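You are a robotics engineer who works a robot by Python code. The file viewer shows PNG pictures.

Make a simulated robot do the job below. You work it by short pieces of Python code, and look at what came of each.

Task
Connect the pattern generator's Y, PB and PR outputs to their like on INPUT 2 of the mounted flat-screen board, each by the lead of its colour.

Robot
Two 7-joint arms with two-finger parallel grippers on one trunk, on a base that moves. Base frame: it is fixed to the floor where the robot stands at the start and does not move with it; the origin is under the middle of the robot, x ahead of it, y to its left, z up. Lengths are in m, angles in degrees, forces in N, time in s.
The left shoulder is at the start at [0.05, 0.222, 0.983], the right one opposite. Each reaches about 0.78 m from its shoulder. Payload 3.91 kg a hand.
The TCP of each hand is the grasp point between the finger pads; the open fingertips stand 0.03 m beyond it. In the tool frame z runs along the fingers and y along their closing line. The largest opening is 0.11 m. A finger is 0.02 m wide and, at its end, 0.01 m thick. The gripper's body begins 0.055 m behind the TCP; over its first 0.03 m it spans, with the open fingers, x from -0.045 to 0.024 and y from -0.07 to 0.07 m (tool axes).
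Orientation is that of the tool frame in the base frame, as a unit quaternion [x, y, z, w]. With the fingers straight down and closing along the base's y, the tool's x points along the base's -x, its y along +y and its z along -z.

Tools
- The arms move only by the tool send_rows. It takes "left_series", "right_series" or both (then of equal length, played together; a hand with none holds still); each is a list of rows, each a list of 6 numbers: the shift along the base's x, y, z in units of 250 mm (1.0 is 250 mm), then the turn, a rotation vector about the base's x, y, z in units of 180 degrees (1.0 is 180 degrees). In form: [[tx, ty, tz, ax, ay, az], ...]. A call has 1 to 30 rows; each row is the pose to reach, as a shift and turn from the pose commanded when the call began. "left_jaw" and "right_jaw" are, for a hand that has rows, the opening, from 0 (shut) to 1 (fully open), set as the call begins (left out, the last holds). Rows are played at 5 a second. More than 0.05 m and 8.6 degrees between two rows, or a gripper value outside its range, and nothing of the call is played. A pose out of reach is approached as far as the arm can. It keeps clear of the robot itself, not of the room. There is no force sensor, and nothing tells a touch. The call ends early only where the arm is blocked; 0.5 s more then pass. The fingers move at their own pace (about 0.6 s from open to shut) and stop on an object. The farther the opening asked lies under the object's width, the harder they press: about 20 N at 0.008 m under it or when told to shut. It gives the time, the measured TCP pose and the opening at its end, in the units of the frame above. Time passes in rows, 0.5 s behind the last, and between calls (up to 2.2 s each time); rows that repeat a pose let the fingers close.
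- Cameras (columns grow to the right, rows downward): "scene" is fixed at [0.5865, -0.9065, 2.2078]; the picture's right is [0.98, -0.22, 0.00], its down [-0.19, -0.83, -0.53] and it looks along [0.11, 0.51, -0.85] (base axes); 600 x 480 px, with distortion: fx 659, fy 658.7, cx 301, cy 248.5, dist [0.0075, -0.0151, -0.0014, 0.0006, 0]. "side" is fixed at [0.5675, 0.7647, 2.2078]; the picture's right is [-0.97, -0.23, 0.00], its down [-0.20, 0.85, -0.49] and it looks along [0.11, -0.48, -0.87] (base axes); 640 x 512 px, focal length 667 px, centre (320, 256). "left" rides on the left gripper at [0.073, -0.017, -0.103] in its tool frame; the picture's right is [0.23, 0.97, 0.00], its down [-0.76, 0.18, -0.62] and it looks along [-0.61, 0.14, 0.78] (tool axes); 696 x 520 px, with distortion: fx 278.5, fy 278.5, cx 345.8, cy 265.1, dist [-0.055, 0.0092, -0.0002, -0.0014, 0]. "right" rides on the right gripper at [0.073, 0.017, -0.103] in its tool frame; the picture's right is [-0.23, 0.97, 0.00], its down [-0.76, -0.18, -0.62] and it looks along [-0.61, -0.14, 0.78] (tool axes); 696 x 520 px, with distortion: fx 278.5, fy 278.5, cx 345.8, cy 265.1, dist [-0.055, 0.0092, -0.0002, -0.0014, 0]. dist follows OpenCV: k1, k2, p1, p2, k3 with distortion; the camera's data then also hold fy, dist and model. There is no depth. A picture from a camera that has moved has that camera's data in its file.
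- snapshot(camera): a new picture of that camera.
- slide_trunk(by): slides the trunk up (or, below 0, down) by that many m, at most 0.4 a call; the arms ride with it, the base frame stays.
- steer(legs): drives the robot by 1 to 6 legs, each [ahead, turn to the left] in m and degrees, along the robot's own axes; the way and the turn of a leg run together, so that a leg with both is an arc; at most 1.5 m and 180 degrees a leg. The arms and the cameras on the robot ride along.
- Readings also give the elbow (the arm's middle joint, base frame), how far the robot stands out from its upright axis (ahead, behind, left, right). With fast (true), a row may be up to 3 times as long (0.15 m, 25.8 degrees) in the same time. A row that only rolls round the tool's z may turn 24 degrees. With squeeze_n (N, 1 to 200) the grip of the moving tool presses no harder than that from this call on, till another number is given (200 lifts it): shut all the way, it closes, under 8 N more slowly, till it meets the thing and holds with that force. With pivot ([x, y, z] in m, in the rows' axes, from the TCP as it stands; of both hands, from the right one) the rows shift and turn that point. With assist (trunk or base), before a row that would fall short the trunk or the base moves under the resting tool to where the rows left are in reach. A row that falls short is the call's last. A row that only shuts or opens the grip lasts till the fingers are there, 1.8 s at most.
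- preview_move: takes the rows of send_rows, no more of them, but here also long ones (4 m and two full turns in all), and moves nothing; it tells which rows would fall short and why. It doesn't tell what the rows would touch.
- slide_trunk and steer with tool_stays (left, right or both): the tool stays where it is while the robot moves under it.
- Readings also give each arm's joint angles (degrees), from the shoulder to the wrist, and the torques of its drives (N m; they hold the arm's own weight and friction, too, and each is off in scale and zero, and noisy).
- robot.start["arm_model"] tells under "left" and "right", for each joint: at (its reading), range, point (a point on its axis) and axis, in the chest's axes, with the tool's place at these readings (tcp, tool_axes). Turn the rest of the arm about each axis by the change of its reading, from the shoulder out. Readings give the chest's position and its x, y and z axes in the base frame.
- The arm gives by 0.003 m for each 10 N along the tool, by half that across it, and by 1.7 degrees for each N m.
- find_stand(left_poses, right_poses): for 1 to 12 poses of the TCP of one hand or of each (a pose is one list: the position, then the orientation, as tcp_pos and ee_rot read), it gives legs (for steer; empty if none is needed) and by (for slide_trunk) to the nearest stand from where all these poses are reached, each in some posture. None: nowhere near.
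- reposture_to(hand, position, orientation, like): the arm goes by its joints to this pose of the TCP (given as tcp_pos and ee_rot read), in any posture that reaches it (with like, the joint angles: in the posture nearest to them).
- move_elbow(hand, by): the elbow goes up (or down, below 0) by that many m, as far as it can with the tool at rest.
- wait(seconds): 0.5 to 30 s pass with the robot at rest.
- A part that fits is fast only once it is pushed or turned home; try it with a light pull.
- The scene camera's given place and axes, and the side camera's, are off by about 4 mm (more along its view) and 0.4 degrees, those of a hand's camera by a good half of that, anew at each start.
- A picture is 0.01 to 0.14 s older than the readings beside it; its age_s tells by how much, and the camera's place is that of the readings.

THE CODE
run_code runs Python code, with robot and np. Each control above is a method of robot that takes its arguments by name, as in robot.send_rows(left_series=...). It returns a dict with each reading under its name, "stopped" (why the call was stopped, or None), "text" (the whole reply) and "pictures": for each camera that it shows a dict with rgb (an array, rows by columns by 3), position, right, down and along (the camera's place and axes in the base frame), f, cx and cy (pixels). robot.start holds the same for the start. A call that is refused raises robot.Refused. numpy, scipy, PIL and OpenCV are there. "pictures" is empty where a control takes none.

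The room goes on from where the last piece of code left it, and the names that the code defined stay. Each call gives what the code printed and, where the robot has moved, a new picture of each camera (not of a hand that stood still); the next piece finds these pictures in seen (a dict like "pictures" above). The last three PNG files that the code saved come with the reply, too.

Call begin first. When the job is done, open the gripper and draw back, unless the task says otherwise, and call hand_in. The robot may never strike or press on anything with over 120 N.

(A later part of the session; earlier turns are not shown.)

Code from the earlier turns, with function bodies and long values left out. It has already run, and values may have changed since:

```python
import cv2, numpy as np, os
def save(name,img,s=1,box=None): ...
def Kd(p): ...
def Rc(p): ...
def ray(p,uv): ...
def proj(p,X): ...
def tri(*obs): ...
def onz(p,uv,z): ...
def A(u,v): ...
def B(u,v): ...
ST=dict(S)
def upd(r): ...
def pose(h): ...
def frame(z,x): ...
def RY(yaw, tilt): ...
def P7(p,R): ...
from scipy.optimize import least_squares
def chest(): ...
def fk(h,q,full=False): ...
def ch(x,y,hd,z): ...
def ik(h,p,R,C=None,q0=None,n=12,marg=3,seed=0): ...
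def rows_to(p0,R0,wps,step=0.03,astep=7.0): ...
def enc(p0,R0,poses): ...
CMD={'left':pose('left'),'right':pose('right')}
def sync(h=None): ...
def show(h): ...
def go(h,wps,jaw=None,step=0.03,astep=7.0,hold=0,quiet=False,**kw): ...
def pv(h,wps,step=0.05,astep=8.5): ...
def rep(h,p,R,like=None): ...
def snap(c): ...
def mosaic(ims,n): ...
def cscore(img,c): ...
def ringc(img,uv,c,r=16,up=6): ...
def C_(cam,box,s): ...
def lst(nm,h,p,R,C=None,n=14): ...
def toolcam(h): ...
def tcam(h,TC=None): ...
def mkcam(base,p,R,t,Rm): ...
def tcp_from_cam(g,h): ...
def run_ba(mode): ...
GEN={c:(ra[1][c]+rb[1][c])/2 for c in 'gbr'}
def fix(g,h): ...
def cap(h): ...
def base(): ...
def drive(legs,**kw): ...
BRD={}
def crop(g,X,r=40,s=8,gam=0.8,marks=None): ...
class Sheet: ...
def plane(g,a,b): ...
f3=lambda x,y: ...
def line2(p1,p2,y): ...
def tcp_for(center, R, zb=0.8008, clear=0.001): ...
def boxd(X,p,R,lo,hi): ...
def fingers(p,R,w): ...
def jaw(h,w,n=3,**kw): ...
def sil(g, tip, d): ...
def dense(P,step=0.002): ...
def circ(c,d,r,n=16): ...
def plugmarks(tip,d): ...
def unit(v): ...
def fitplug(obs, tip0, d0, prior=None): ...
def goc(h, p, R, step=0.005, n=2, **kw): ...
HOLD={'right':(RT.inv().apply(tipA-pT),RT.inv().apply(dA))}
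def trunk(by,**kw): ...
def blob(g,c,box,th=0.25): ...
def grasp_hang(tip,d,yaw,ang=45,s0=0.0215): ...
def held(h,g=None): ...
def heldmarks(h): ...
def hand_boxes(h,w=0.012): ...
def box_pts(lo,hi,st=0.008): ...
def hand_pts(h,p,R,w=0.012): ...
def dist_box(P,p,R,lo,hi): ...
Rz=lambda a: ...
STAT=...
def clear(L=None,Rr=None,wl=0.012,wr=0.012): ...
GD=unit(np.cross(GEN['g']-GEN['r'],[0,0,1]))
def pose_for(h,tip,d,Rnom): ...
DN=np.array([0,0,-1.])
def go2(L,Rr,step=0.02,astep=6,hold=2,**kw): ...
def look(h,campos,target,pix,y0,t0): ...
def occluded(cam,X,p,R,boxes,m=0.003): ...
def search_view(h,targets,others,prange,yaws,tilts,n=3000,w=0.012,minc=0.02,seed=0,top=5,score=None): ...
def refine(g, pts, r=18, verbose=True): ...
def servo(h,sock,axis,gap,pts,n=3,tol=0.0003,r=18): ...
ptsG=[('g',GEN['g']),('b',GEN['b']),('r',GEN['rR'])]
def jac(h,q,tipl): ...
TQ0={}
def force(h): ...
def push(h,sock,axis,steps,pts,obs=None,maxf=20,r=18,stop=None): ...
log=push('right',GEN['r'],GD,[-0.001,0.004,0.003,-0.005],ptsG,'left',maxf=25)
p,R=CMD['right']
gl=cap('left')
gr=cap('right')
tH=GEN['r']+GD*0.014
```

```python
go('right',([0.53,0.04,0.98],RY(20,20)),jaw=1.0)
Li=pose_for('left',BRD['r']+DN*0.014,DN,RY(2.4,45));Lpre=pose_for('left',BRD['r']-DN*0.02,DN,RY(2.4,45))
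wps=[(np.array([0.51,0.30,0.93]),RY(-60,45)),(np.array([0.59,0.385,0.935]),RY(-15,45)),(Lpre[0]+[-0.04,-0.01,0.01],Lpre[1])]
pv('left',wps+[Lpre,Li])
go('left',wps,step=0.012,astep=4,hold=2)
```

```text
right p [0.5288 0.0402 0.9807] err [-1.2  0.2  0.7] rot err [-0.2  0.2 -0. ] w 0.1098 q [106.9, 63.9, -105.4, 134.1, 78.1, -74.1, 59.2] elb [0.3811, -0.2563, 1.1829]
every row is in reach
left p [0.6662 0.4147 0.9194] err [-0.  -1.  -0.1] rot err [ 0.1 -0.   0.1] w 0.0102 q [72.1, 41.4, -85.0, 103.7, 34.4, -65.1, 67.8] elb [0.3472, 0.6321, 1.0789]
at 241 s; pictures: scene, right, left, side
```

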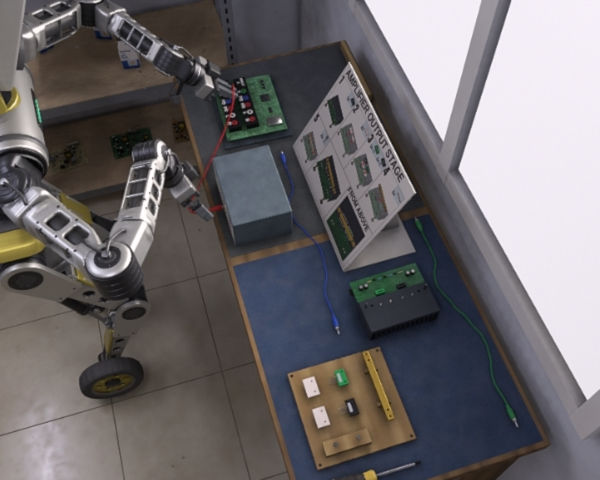

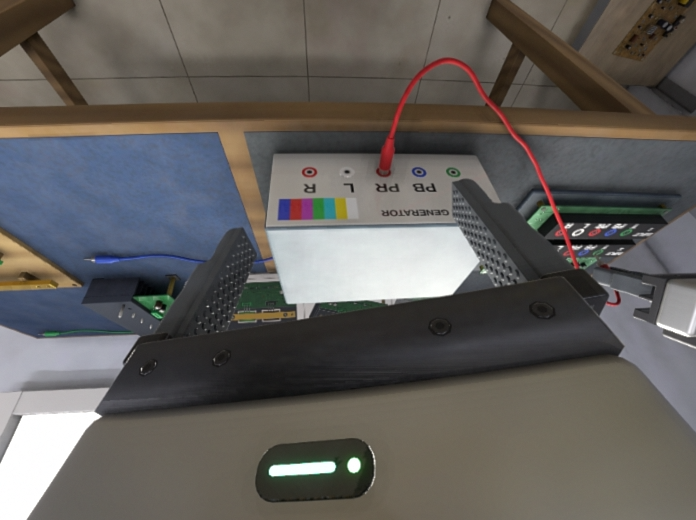

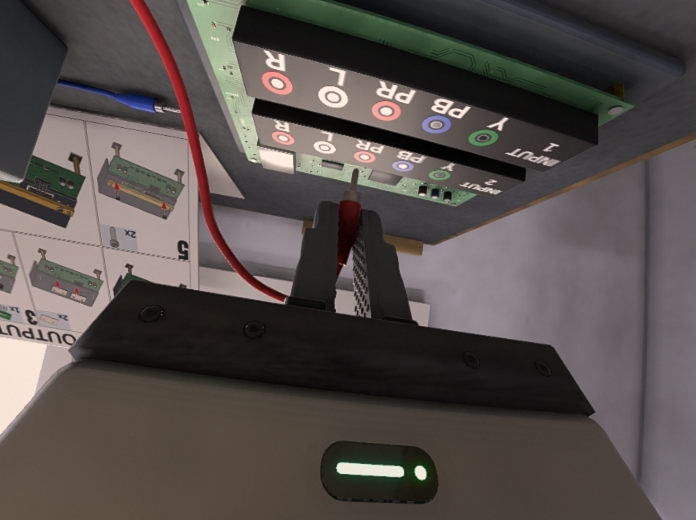

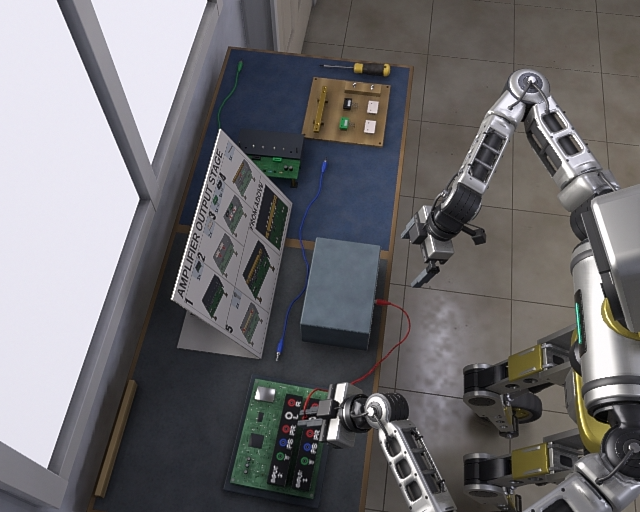

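```python
go('left',Lpre,step=0.01,hold=2)
STAT['cable']=([0.58,0.27,0.8],Rz(48),[-0.02,-0.012,0],[0.21,0.012,0.125])
res=search_view('right',np.array([BRD['r']+[0,0,0.001],BRD['r']+[0,0,0.03]]),[Li,Lpre],[(0.68,0.82),(0.28,0.40),(0.86,0.98)],(30,100),(10,55),n=6000,top=0,score=lambda dep,v:dep*(1+0.7*abs(v[2]))/(abs(v[1])+0.2))
k=0
for a in res:
    s=ik('right',a[1],RY(a[2],a[3]),q0=[85,5,-85,55,90,-64,-10],n=1)
    if s and s[0][1]>12:
        print(np.round(a[1],3),round(a[2]),round(a[3]),round(a[4],3),np.round(a[5]),np.round(a[6],2),round(a[7],3),s[0][0]);k+=1
        if k>5: break
```

```text
left p [0.7053 0.4239 0.9106] err [-0.9 -1.8  1.1] rot err [ 0.1 -0.   0.1] w 0.0102 q [71.9, 37.5, -84.4, 92.4, 36.5, -59.4, 62.4] elb [0.3668, 0.6151, 1.0707]
[0.808 0.281 0.902] 41 31 0.025 [627. 122.] [ 0.04  0.88 -0.47] 0.149 [ 78.  -8. -71.  18.  73. -55. -11.]
[0.806 0.306 0.916] 42 36 0.028 [596.  84.] [ 0.06  0.85 -0.52] 0.142 [ 78.  -6. -73.  25.  73. -51.  -6.]
[0.782 0.286 0.932] 36 42 0.029 [584.  64.] [ 0.2   0.85 -0.5 ] 0.15 [ 74.   9. -75.  58.  55. -51.  23.]
[0.806 0.284 0.926] 42 38 0.034 [604.  81.] [ 0.05  0.87 -0.5 ] 0.154 [ 77.   2. -73.  38.  70. -52.  -1.]
[0.784 0.299 0.912] 33 29 0.024 [582. 107.] [ 0.18  0.8  -0.57] 0.148 [ 79.  -5. -78.  33.  67. -60.  12.]
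[0.766 0.283 0.946] 31 44 0.031 [569.  43.] [ 0.28  0.8  -0.53] 0.153 [ 77.  13. -81.  68.  50. -53.  38.]
at 242 s; pictures: scene, left, side
```

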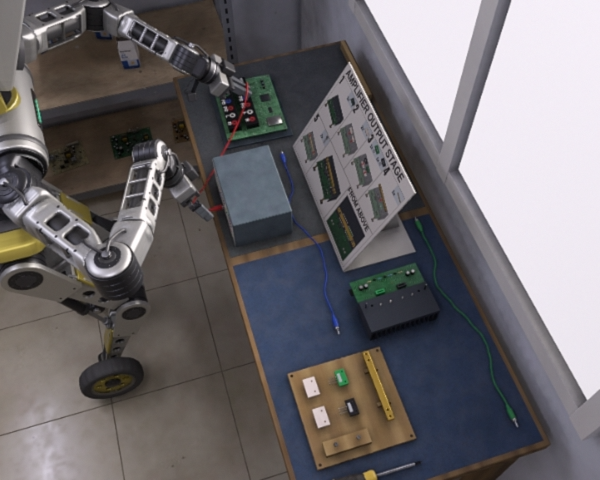

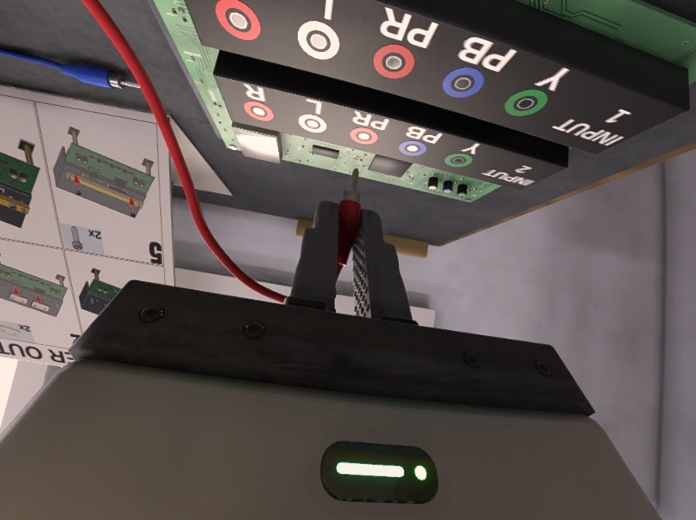

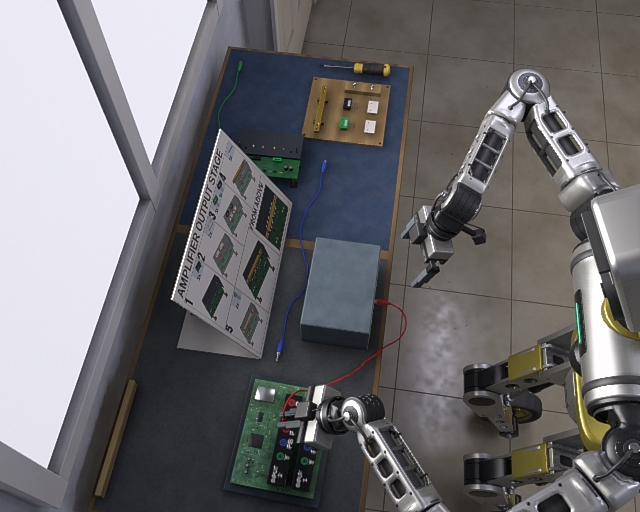

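```python
PRo=(np.array([0.785,0.292,0.93]),RY(46,38))
wps=[(np.array([0.62,0.10,1.0]),RY(30,30)),(np.array([0.76,0.25,0.97]),RY(42,38)),PRo]
for P in rows_to(*CMD['right'],wps,0.08,30): clear(Li,P)
pv('right',wps)
go('right',wps,jaw=0.05,step=0.02,hold=2)
gl=cap('left');gr=cap('right')
ptsB=[('r',BRD['rR']),('g',BRD['g']),('b',BRD['b']),('g',BRD['g1']),('b',BRD['b1']),('r',BRD['r1'])]
gl=refine(gl,ptsB,r=25)
t,d=held('left',gl)
sh=Sheet('a.png',[gl,gr],t-d*0.005,r=60,sc=6,marks=lambda g:np.vstack([plugmarks(t,d)(g)]+[circ(BRD[k],DN,0.008) for k in ('r','b','rR')]))
```

```text
{'hands': 0.235, 'Lbench': 0.047, 'Lboard': 0.006, 'Lcable': 0.0}
{'hands': 0.211, 'Lbench': 0.047, 'Lboard': 0.006, 'Lcable': 0.0}
{'hands': 0.161, 'Lbench': 0.047, 'Lboard': 0.006, 'Lcable': 0.0}
{'hands': 0.117, 'Rgen': 0.048, 'Lbench': 0.047, 'Lboard': 0.006, 'Lcable': 0.0}
{'hands': 0.087, 'Lbench': 0.047, 'Lboard': 0.006, 'Lcable': 0.0}
{'hands': 0.052, 'Rgen': 0.037, 'Lbench': 0.047, 'Lboard': 0.006, 'Lcable': 0.0}
every row is in reach
right p [0.7837 0.2923 0.9284] err [-1.3  0.3 -1.6] rot err [-0.1  0.5 -0. ] w 0.0059 q [83.7, 6.3, -93.9, 47.8, 86.0, -44.9, 4.2] elb [0.5023, 0.0069, 1.1183]
 refine mm [ 1.34  1.16 -3.25] res px [ -2.61   2.36   1.99 -15.48  -0.42   2.51   1.81   2.15   0.36   2.56  -0.99   2.13]
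at 247 s; pictures: scene, right, side, a.png
```

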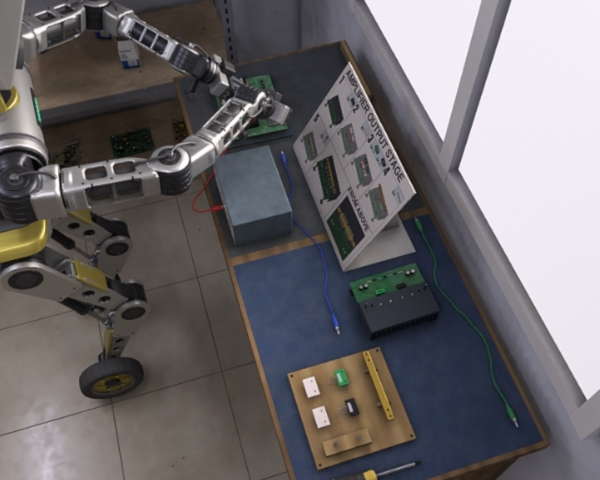

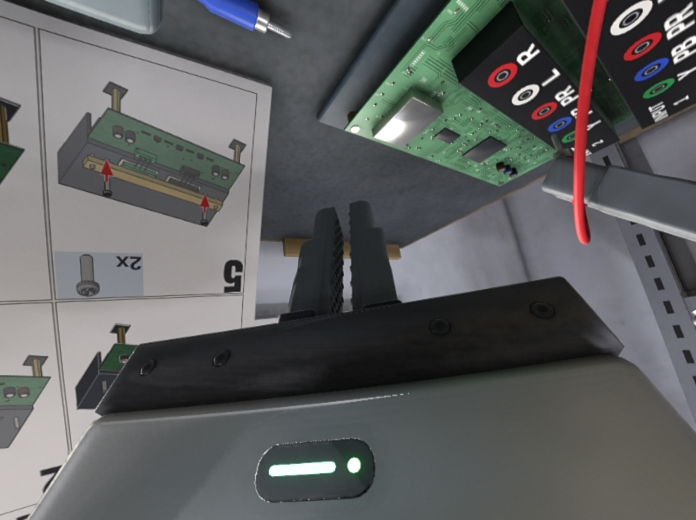

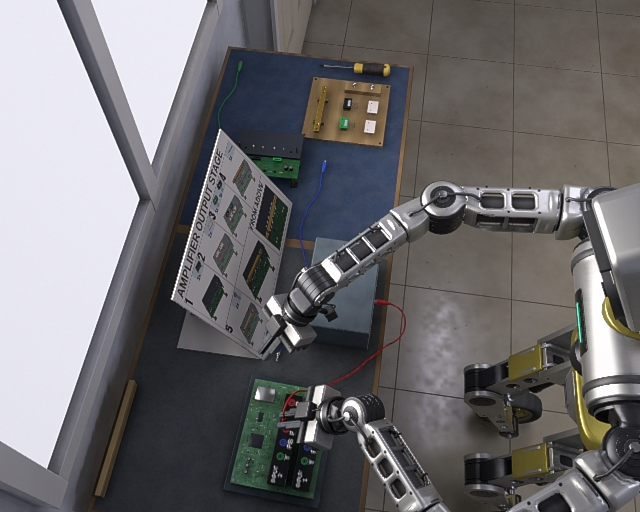

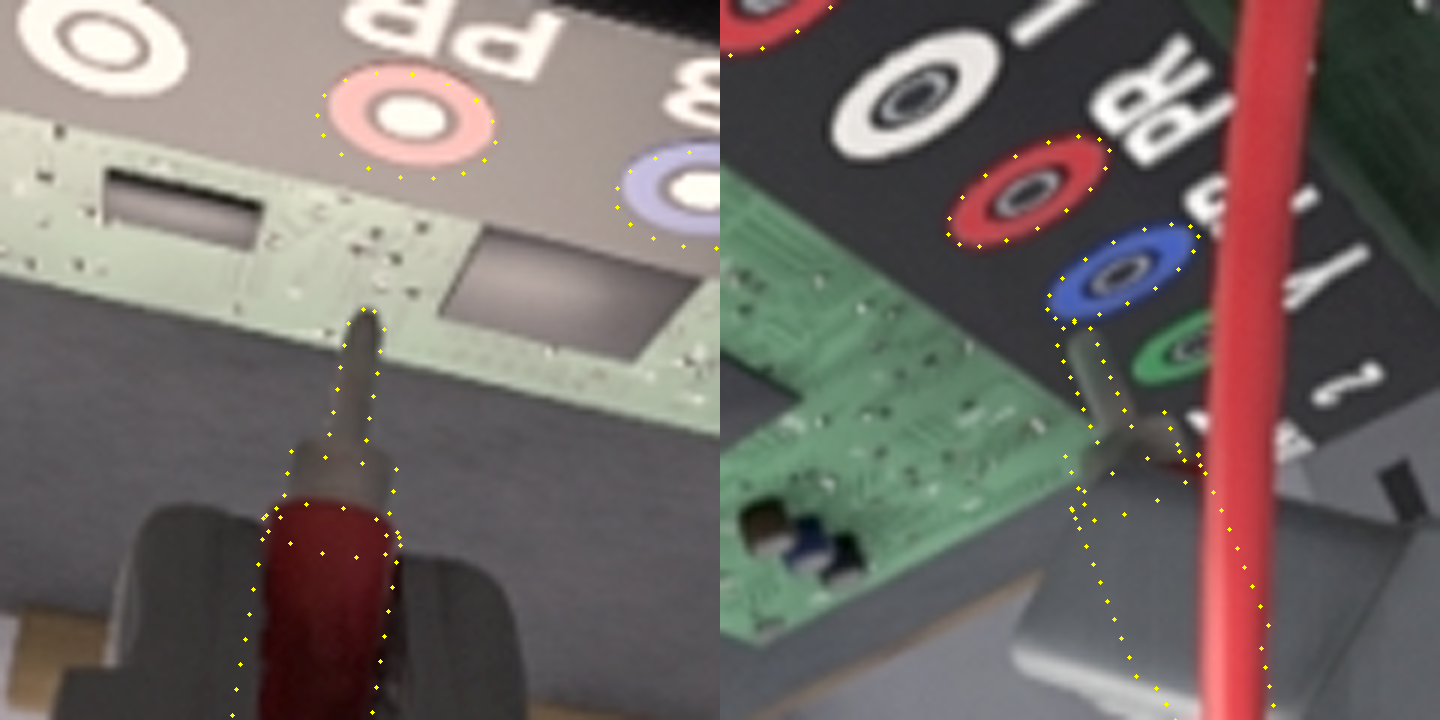

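```python
from scipy.ndimage import map_coordinates
from scipy.optimize import minimize
def ringfit(g,X,c,axis,rad,rng=3.0):
    f=cv2.GaussianBlur(g['rgb'].astype(np.float32),(0,0),0.6);i={'r':0,'g':1,'b':2}[c];o=[k for k in range(3) if k!=i]
    sc=f[...,i]-f[...,o].mean(2)
    a=proj(g,circ(X,axis,rad-0.0007,48));b=proj(g,circ(X,axis,rad+0.0007,48))
    def S_(s,order=1): return -(map_coordinates(sc,[a[:,1]+s[1],a[:,0]+s[0]],order=order)-map_coordinates(sc,[b[:,1]+s[1],b[:,0]+s[0]],order=order)).mean()
    gr_=[(x,y) for x in np.arange(-rng,rng+.1,0.5) for y in np.arange(-rng,rng+.1,0.5)]
    s0=min(gr_,key=S_);s=minimize(S_,s0,method='Nelder-Mead',options=dict(xatol=0.02,fatol=1e-3,initial_simplex=np.array(s0)+np.array([[0,0],[.3,0],[0,.3]])))
    return proj(g,X)+s.x,-s.fun
def refine(g,pts,r=None,verbose=True):
    obs=[]
    for c,X in pts:
        isb=X[1]>0.3;uv0=proj(g,X)
        if not (20<uv0[0]<676 and 12<uv0[1]<500): continue
        uv,q=ringfit(g,X,c[0],DN if isb else GD,0.008 if isb else 0.0075)
        if q>6: obs.append((X,uv))
    if len(obs)==0: print(' no rings');return g
    def f(x):
        c=dict(g);c['position']=g['position']+x/1000
        return np.r_[np.concatenate([(proj(c,X)-uv)/0.25 for X,uv in obs]),x/0.6]
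    s=least_squares(f,np.zeros(3),loss='soft_l1',f_scale=2);o=dict(g);o['position']=g['position']+s.x/1000;o['tcp']=(g['tcp'][0]+s.x/1000,g['tcp'][1])
    if verbose: print(' refine mm',np.round(s.x,2),'res px',np.round(s.fun[:-3]*0.25,1))
    return o
gl=servo('left',BRD['r'],DN,0.003,ptsB,n=4)
gr=refine(cap('right'),[('r',BRD['rR']),('r',BRD['r']),('b',BRD['b1']),('r',BRD['r1']),('g',BRD['g1'])])
t,d=held('left',gl)
def bm(t,d): return lambda g:np.vstack([plugmarks(t,d)(g)]+[circ(BRD[k],DN,0.008) for k in ('r','b','g')])
sh=Sheet('a.png',[gl,gr],t-d*0.005,r=36,sc=10,marks=bm(t,d))
```

```text
refine mm [-0.83  0.46 -0.65] res px [-0.   0.2  0.1 -0.1 -0.   0.1  0.  -0.5 -0.   0.1  0.   0.1]
 tip err mm [-1.14 -1.25 16.76] tilt deg [-0.13  0.02  0.  ]
 refine mm [-0.1   1.18  0.29] res px [-0.   0.1  0.2 -0.   0.   0.1  0.1 -0.4 -0.2  0.2  0.1  0.1]
 tip err mm [-0.74 -0.24  0.08] tilt deg [ 0.42 -0.09  0.  ]
 refine mm [-0.61  0.18 -0.86] res px [-0.2  0.   0.  -0.1  0.1 -0.1 -0.1 -0.4  0.   0.2  0.1  0.2]
 tip err mm [ 0.34  0.04 -0.02] tilt deg [-0.18  0.11  0.  ]
 refine mm [-0.57  0.27 -0.91] res px [-0.1  0.   0.  -0.1  0.  -0.1 -0.  -0.4  0.   0.2  0.1  0.2]
 tip err mm [ 0.33 -0.   -0.2 ] tilt deg [-0.16  0.1   0.  ]
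 refine mm [-0.18 -0.18  0.1 ] res px [-0.3  0.4  0.6  0.1  0.  -0.  -0.2 -0.1  0.1 -0.4]
at 250 s; pictures: scene, left, side, a.png
```

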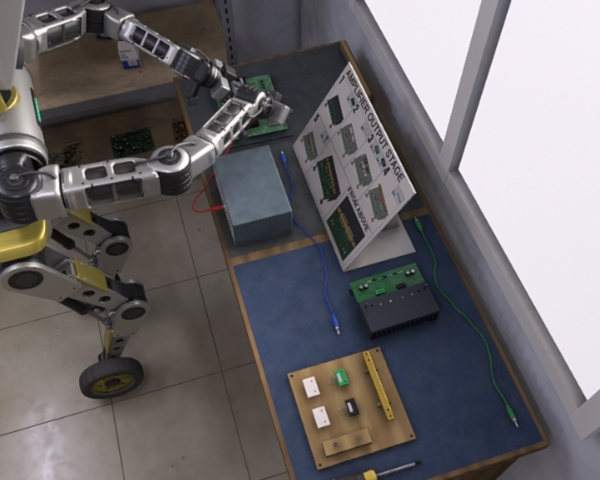

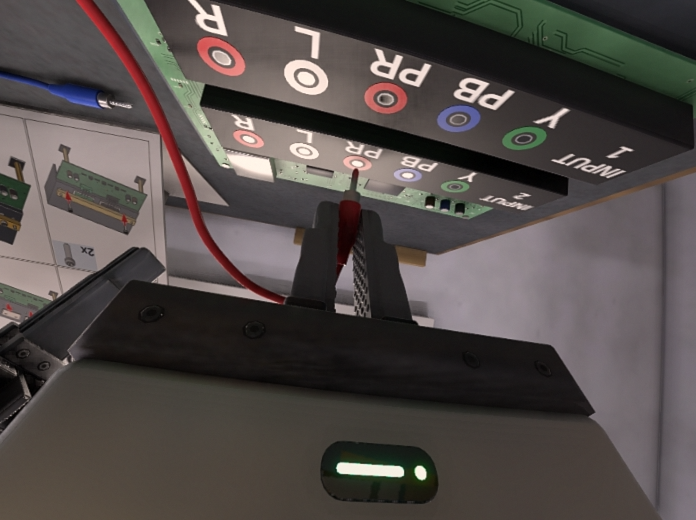

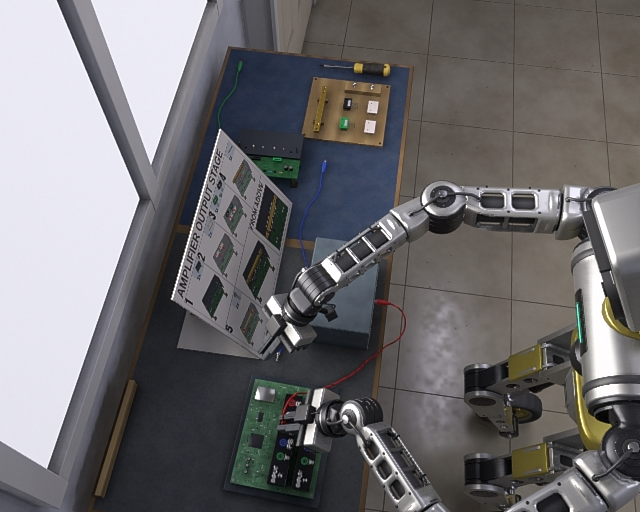

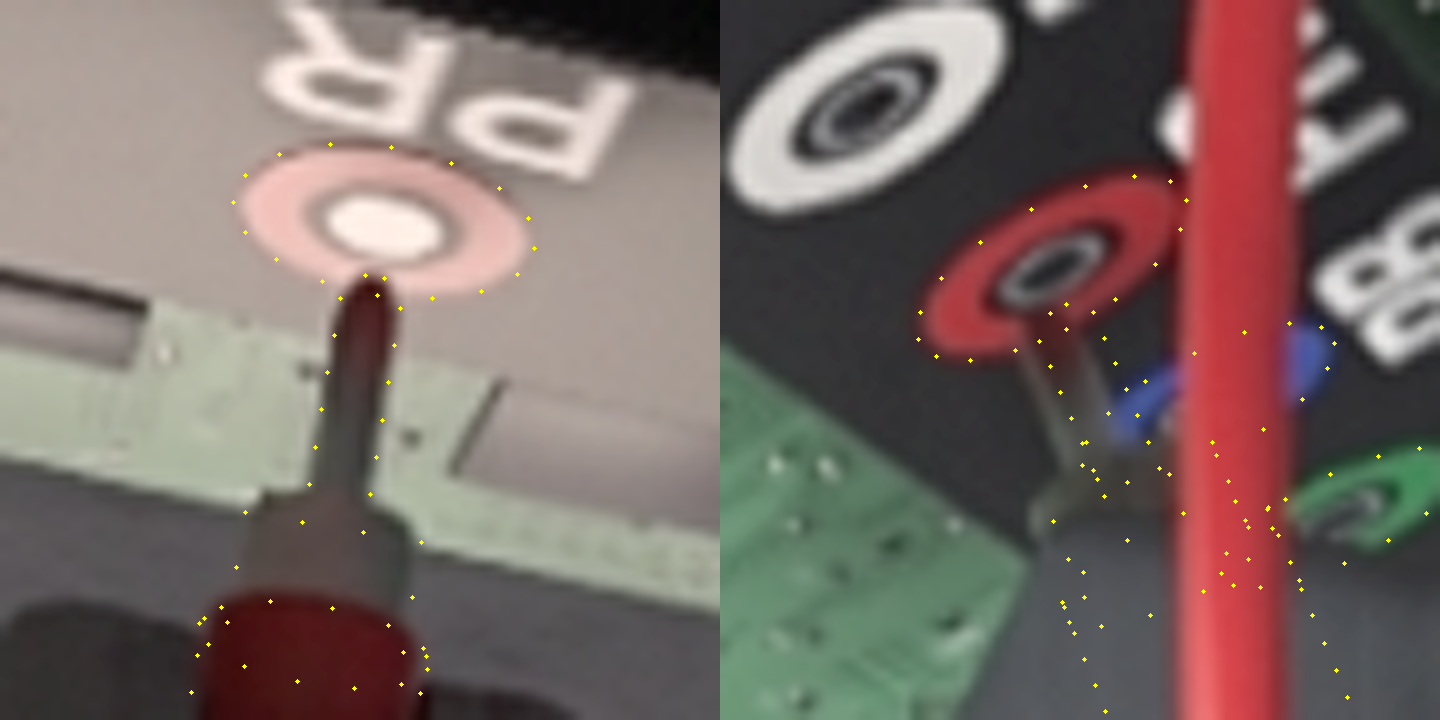

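```python
obs=[(*sh(371,275),0),(*sh(345,470),None),(*sh(312,650),None),(*sh(1048,345),None),(*sh(1079,425),None)]
t2,d2=fitplug(obs,t,d,prior=lambda tt,dd:(dd-d)/0.03*0.3)
print((t2-t)*1000,d2)
p,R=gl['tcp'];HOLD['left']=(R.inv().apply(t2-p),R.inv().apply(d2));print(HOLD['left'])
gl=servo('left',BRD['r'],DN,0.002,ptsB,n=4)
gr=refine(cap('right'),[('r',BRD['rR']),('r',BRD['r']),('b',BRD['b1']),('r',BRD['r1']),('g',BRD['g1'])])
t,d=held('left',gl)
sh=Sheet('a.png',[gl,gr],t-d*0.005,r=36,sc=10,gam=0.6,marks=bm(t,d))
```

```text
resid px [ 0.2  0.  -0.3  0.1 -0.1  0.1 -0.  -0.1  0. ]
[ 1.3339  0.1221 -0.7394] [-0.0015 -0.0041 -1.    ]
(array([0.0241, 0.0001, 0.0454]), array([ 0.7068, -0.0091,  0.7073]))
 refine mm [-0.58  0.27 -0.9 ] res px [-0.1 -0.   0.1 -0.1  0.  -0.  -0.  -0.4  0.   0.2  0.1  0.2]
 tip err mm [1.66 0.12 0.06] tilt deg [ 0.24 -0.09  0.  ]
 refine mm [-0.82  0.5   0.02] res px [-0.1  0.  -0.   0.1  0.1  0.1 -0.1 -0.4  0.1  0.1  0.1  0.1]
 tip err mm [-0.63 -0.51 -0.07] tilt deg [ 0.31 -0.2   0.  ]
 refine mm [-0.09  1.22  0.25] res px [-0.1  0.1  0.2 -0.1  0.2  0.1 -0.1 -0.5 -0.   0.2  0.   0.1]
 tip err mm [0.68 0.84 0.78] tilt deg [-0.26 -0.04 -0.  ]
 refine mm [-0.04 -0.22 -0.06] res px [-0.   0.2  0.2 -0.   0.2  0.1 -0.  -0.5 -0.1  0.1 -0.1  0. ]
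 tip err mm [ 0.47 -0.36  0.82] tilt deg [-0.21 -0.06 -0.  ]
 refine mm [-0.2  -0.17  0.08] res px [-0.3  0.4  0.6  0.1  0.  -0.  -0.2 -0.1  0.1 -0.4]
at 252 s; pictures: scene, side, a.png
```

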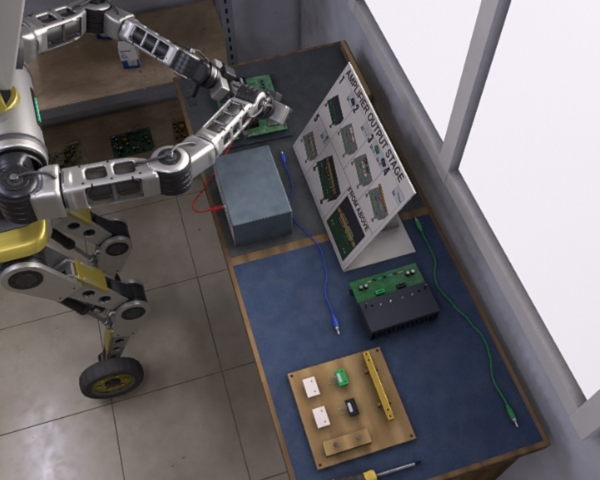

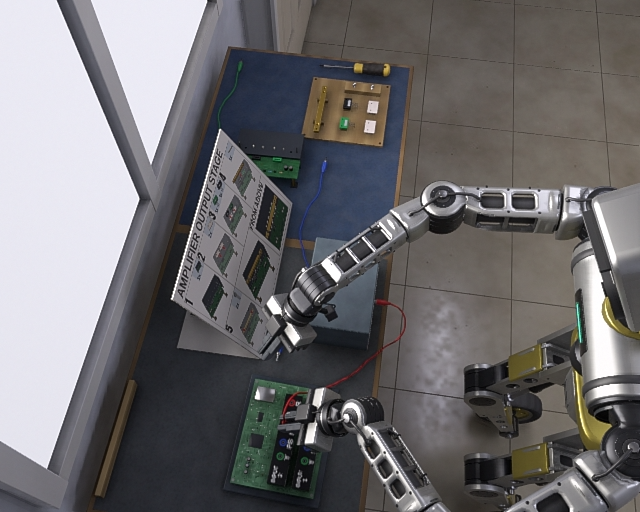

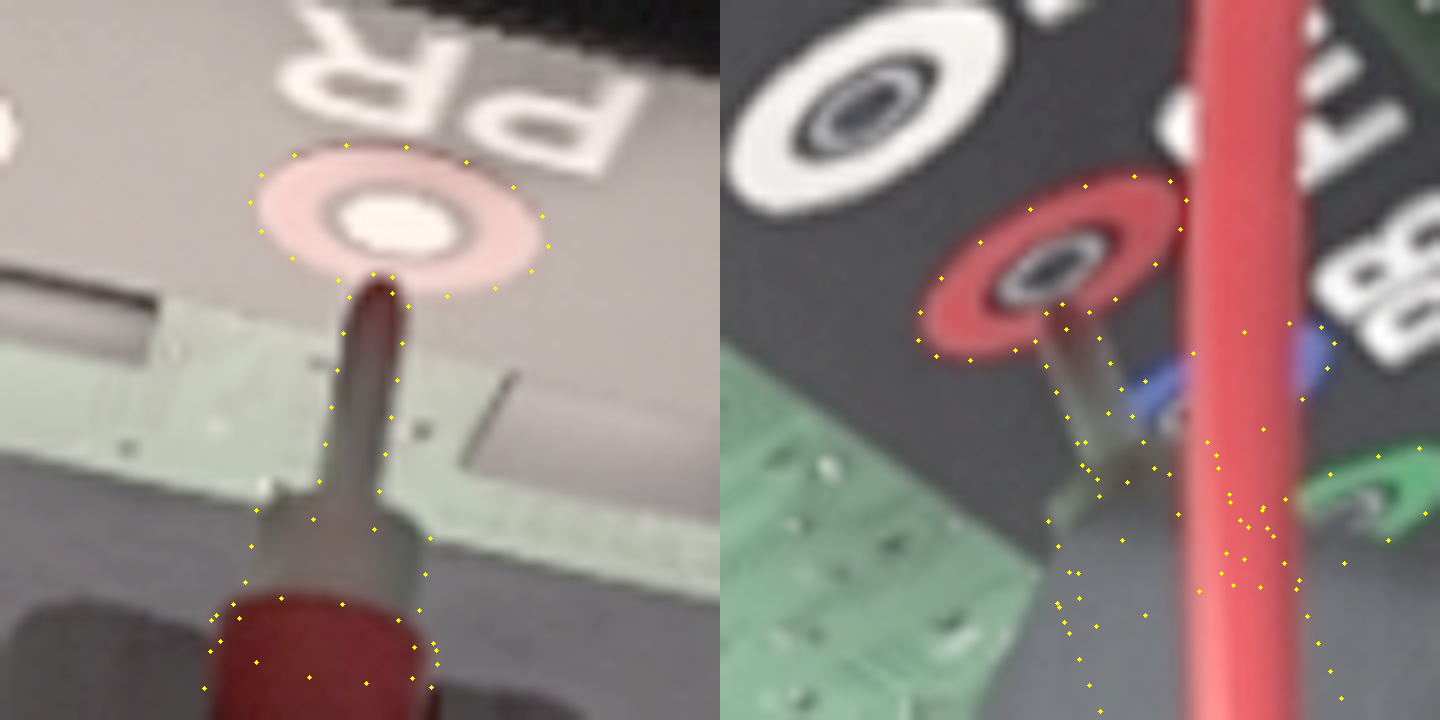

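```python
go('left',(CMD['left'][0]+[-0.0003,0.0002,-0.001],CMD['left'][1]),hold=1,quiet=True)
TQ0['left']=np.array(ST['left_joint torques'])
log=push('left',BRD['r'],DN,[0.0015,0.0015,0.002,0.002,0.002],ptsB,'right',maxf=13)
sh=Sheet('a.png',[l[0] for l in log],BRD['r']+[0,0,0.008],r=40,sc=6)
```

```text
depth 0.1 lat [0.3 0.7 0. ] lag 0.8 tilt [0.2 0.  0. ] w 0.0102 F [ 0.8 -0.6 -1. ]
depth 1.9 lat [0.2 0.4 0. ] lag 0.5 tilt [0.1 0.1 0. ] w 0.0102 F [ 1.1 -0.2 -1.3]
depth 3.2 lat [-0.  -0.1  0. ] lag 1.2 tilt [0.2 0.  0. ] w 0.0102 F [ 1.1  0.2 -2.1]
depth 3.9 lat [ 0.  -0.1  0. ] lag 2.4 tilt [ 0.2 -0.1  0. ] w 0.0102 F [ 2.  -0.2 -3.9]
depth 7.5 lat [-0.  -0.1  0. ] lag 0.8 tilt [-0.2 -0.2 -0. ] w 0.0102 F [-0.2 -0.8 -1.9]
at 255 s; pictures: scene, left, side, a.png
```

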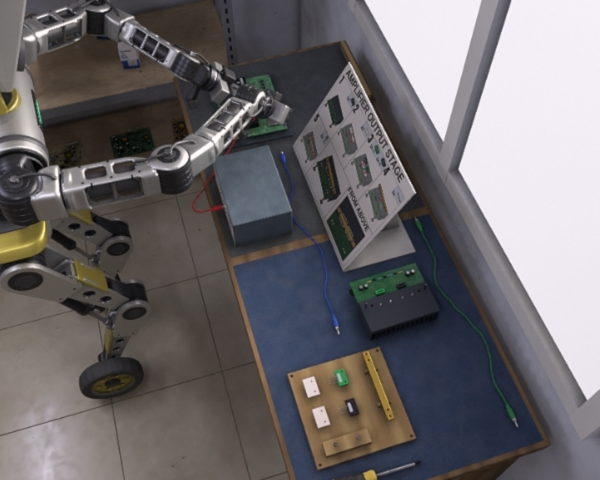

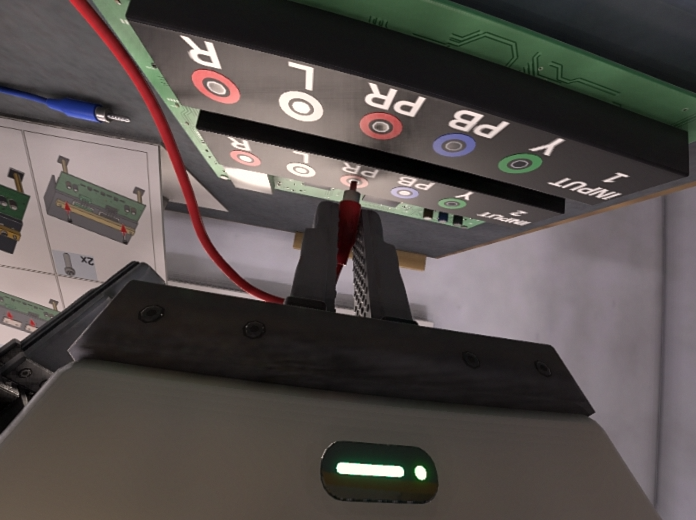

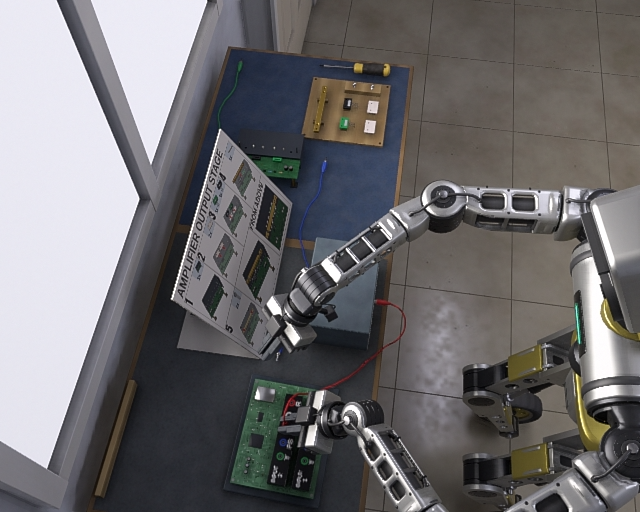

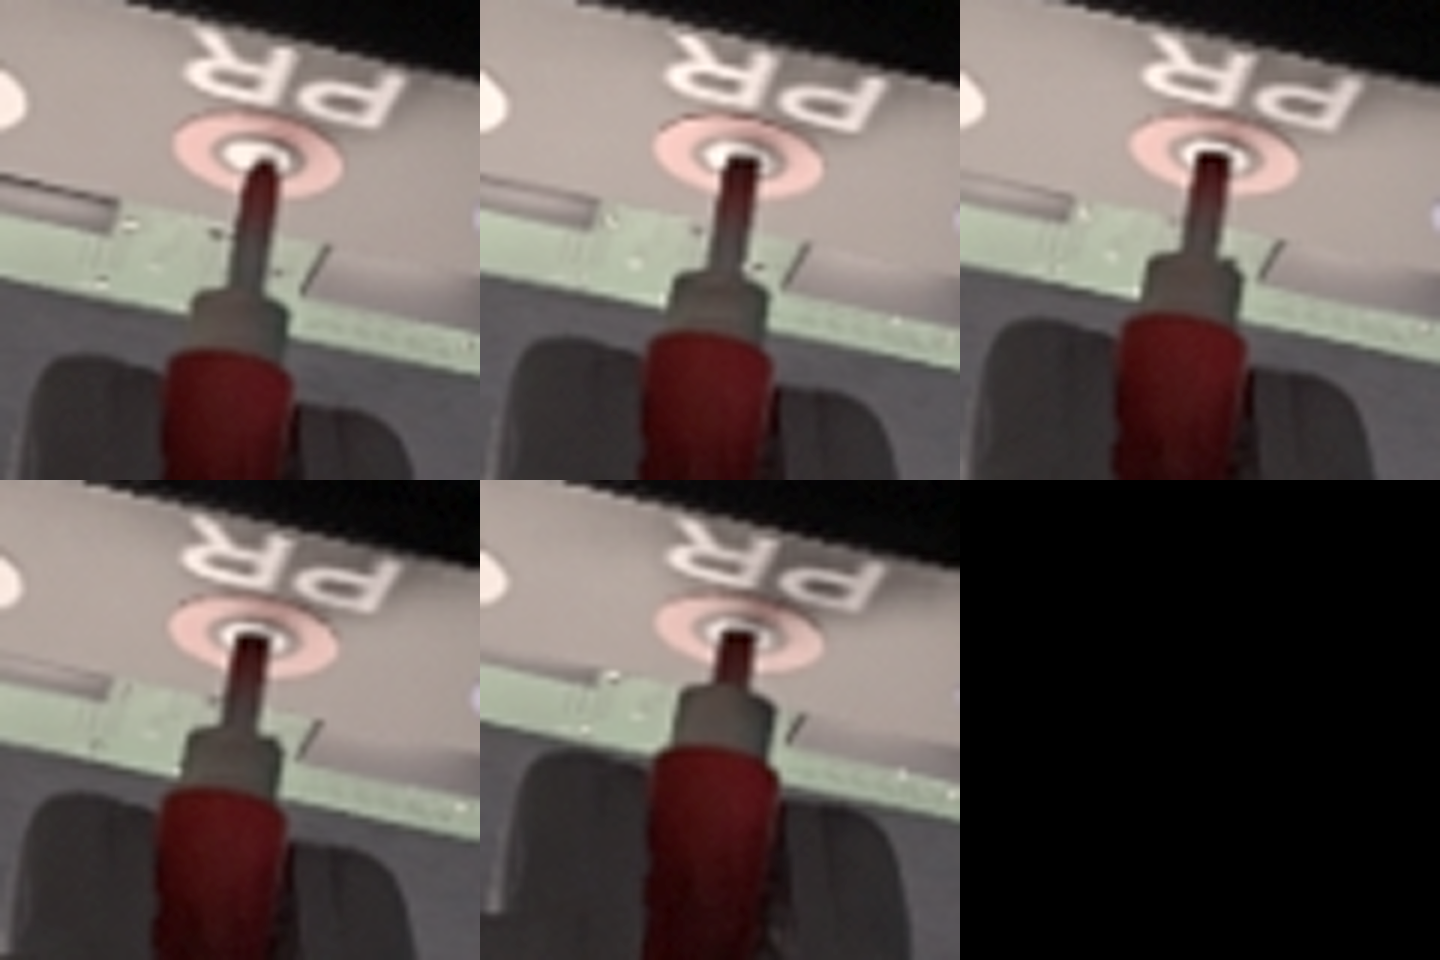

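```python
log=push('left',BRD['r'],DN,[0.002]*8,ptsB,'right',maxf=19)
sh=Sheet('a.png',[l[0] for l in log][-6:],BRD['r']+[0,0,0.008],r=40,sc=6)
```

```text
depth 8.0 lat [ 0.  -0.1  0. ] lag 2.3 tilt [-0.1 -0.4 -0. ] w 0.0102 F [-0.8 -1.6 -3.2]
depth 8.4 lat [-0.  -0.1  0. ] lag 3.9 tilt [-0.2 -0.6 -0. ] w 0.0102 F [-1.  -0.8 -4.8]
depth 8.9 lat [-0.  -0.1  0. ] lag 5.3 tilt [-0.2 -0.6 -0. ] w 0.0102 F [ 1.7 -0.9 -7.3]
depth 9.4 lat [ 0.1 -0.   0. ] lag 6.7 tilt [-0.1 -0.7 -0. ] w 0.0102 F [ 2.2 -1.  -8.3]
depth 10.2 lat [ 0.  -0.1  0. ] lag 8.0 tilt [-0.1 -0.7 -0. ] w 0.0102 F [ 2.4 -1.  -9.8]
depth 14.2 lat [ 0.1 -0.   0. ] lag 5.9 tilt [-0.1 -0.7 -0. ] w 0.0102 F [ 2.7 -1.2 -8.9]
depth 14.2 lat [ 0.1 -0.1  0. ] lag 7.9 tilt [-0.2 -0.8 -0. ] w 0.0102 F [  3.3  -1.4 -10.5]
depth 14.2 lat [ 0.  -0.1  0. ] lag 9.9 tilt [-0.2 -0.9 -0. ] w 0.0102 F [  4.2  -1.7 -13.3]
at 259 s; pictures: scene, left, side, a.png
```

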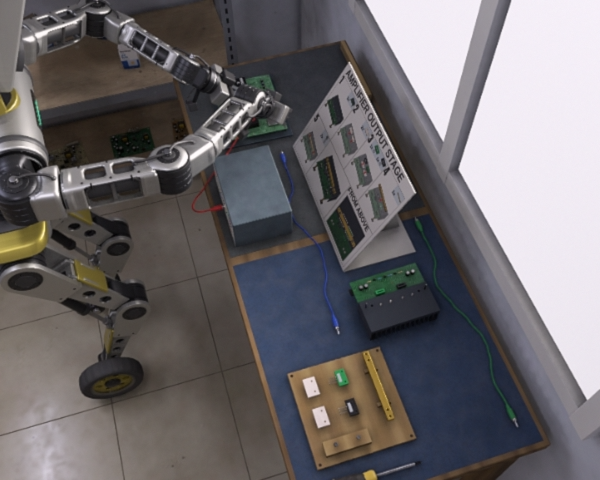

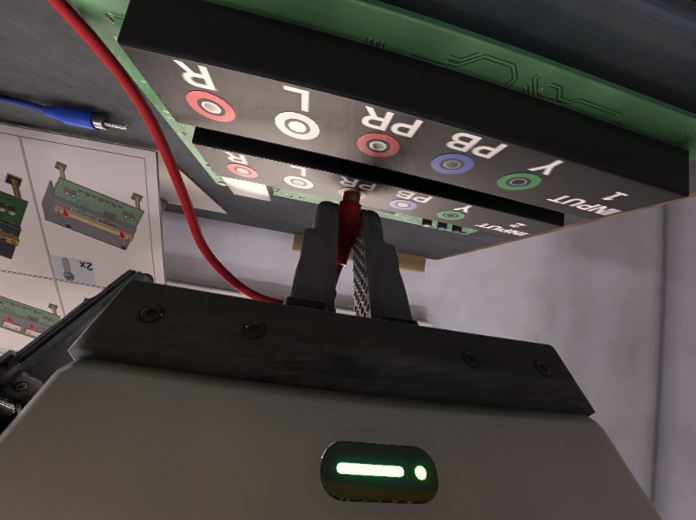

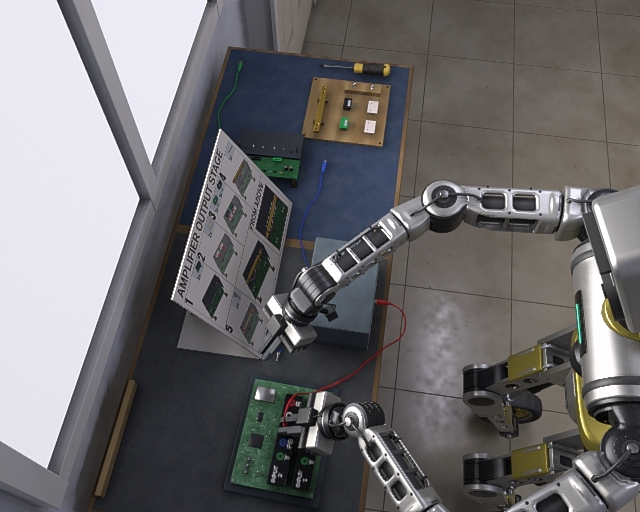

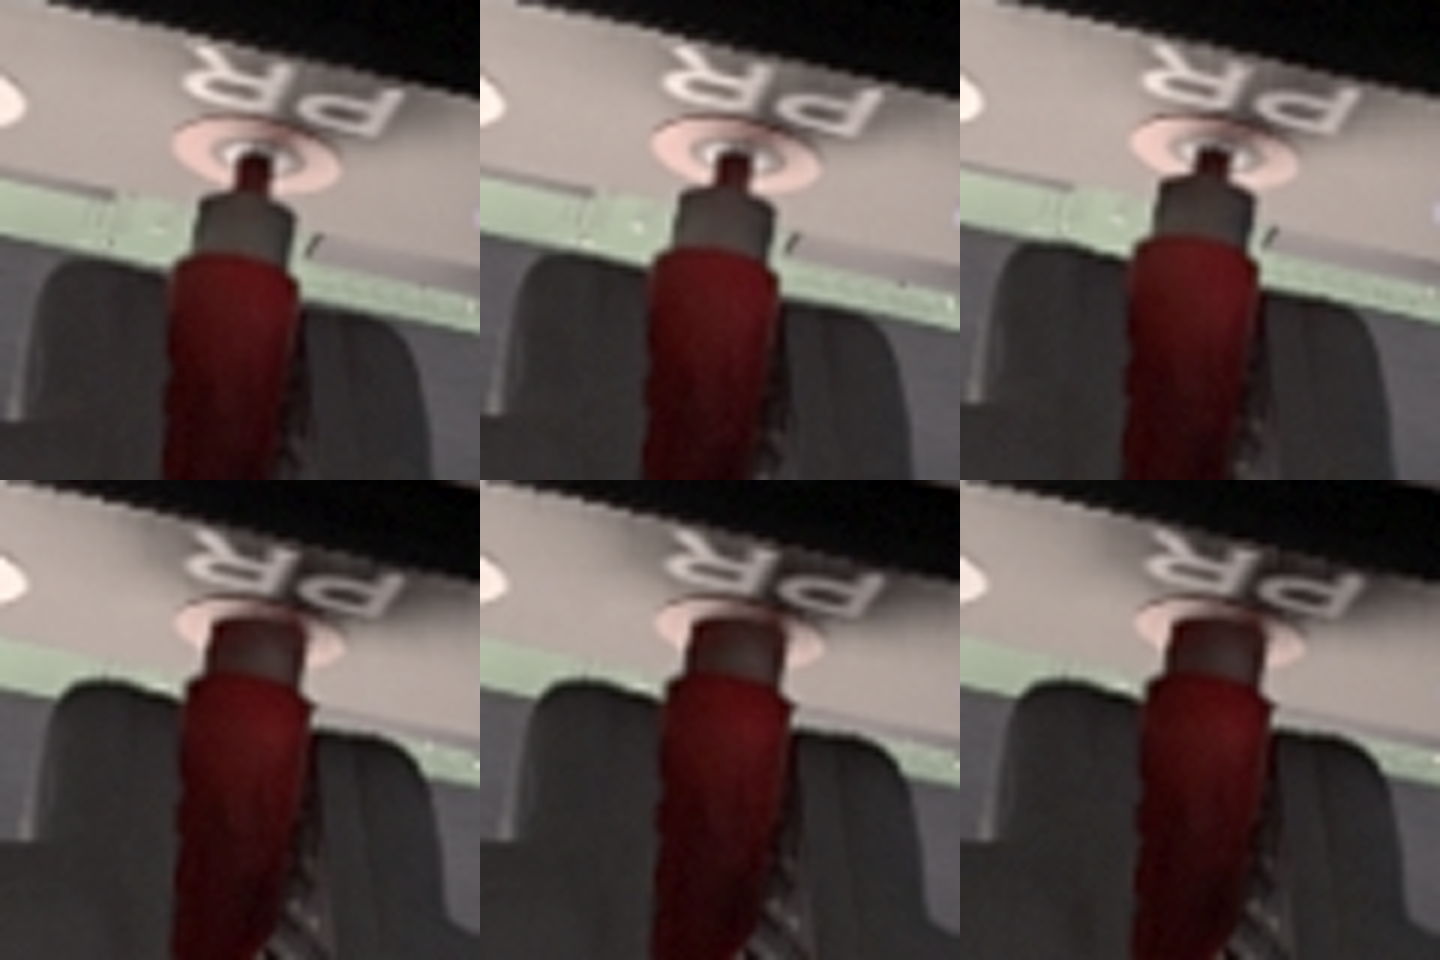

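```python
log=push('left',BRD['r'],DN,[0.002,-0.006,-0.005,-0.002,-0.001,0.005,0.003,-0.005],ptsB,None,maxf=25)
jaw('left',0.022,n=4)
p,R=CMD['left'];u=unit(R.apply([0,0,1])*[1,1,0])
go('left',[(p-u*0.035+[0,0,0.004],R),(p-u*0.07+[0,0.01,0.03],R)],step=0.008,hold=2)
gl=cap('left');gr=cap('right')
tH=BRD['r']+DN*0.014
sh=Sheet('a.png',[gl,gr],tH-DN*0.03,r=45,sc=8,marks=plugmarks(tH,DN))
```

```text
depth 14.2 lat [ 0.2 -0.   0. ] lag 11.8 tilt [-0.2 -1.1 -0. ] w 0.0102 F [  5.2  -1.9 -15.6]
depth 14.3 lat [ 0.2 -0.1  0. ] lag 5.9 tilt [-0.2 -0.7 -0. ] w 0.0102 F [ 2.8 -0.9 -8.9]
depth 14.3 lat [ 0.1 -0.   0. ] lag 1.0 tilt [-0.2 -0.3 -0. ] w 0.0102 F [-2.1 -0.3  0. ]
depth 14.3 lat [ 0.  -0.1  0. ] lag -1.0 tilt [-0.3  0.   0. ] w 0.0102 F [-1.6 -0.   1.3]
depth 14.3 lat [-0.  -0.1  0. ] lag -2.0 tilt [-0.3  0.   0. ] w 0.0102 F [-0.9  0.2  1.9]
depth 14.3 lat [ 0.1 -0.1  0. ] lag 2.9 tilt [-0.4 -0.5 -0. ] w 0.0102 F [-1.4  0.4 -2.9]
depth 14.3 lat [ 0.1 -0.1  0. ] lag 5.9 tilt [-0.3 -0.5 -0. ] w 0.0102 F [ 0.  -0.8 -5.4]
depth 14.4 lat [ 0.1 -0.1  0. ] lag 0.9 tilt [-0.2 -0.2 -0. ] w 0.0102 F [ 1.5 -0.5 -2.8]
w 0.0221
left p [0.6353 0.4304 0.9056] err [-0.3 -2.6  0.8] rot err [-0.2 -0.1 -0.2] w 0.0221 q [69.8, 47.5, -86.3, 110.6, 30.8, -64.2, 70.7] elb [0.3281, 0.6523, 1.0728]
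at 269 s; pictures: scene, left, side, a.png
```

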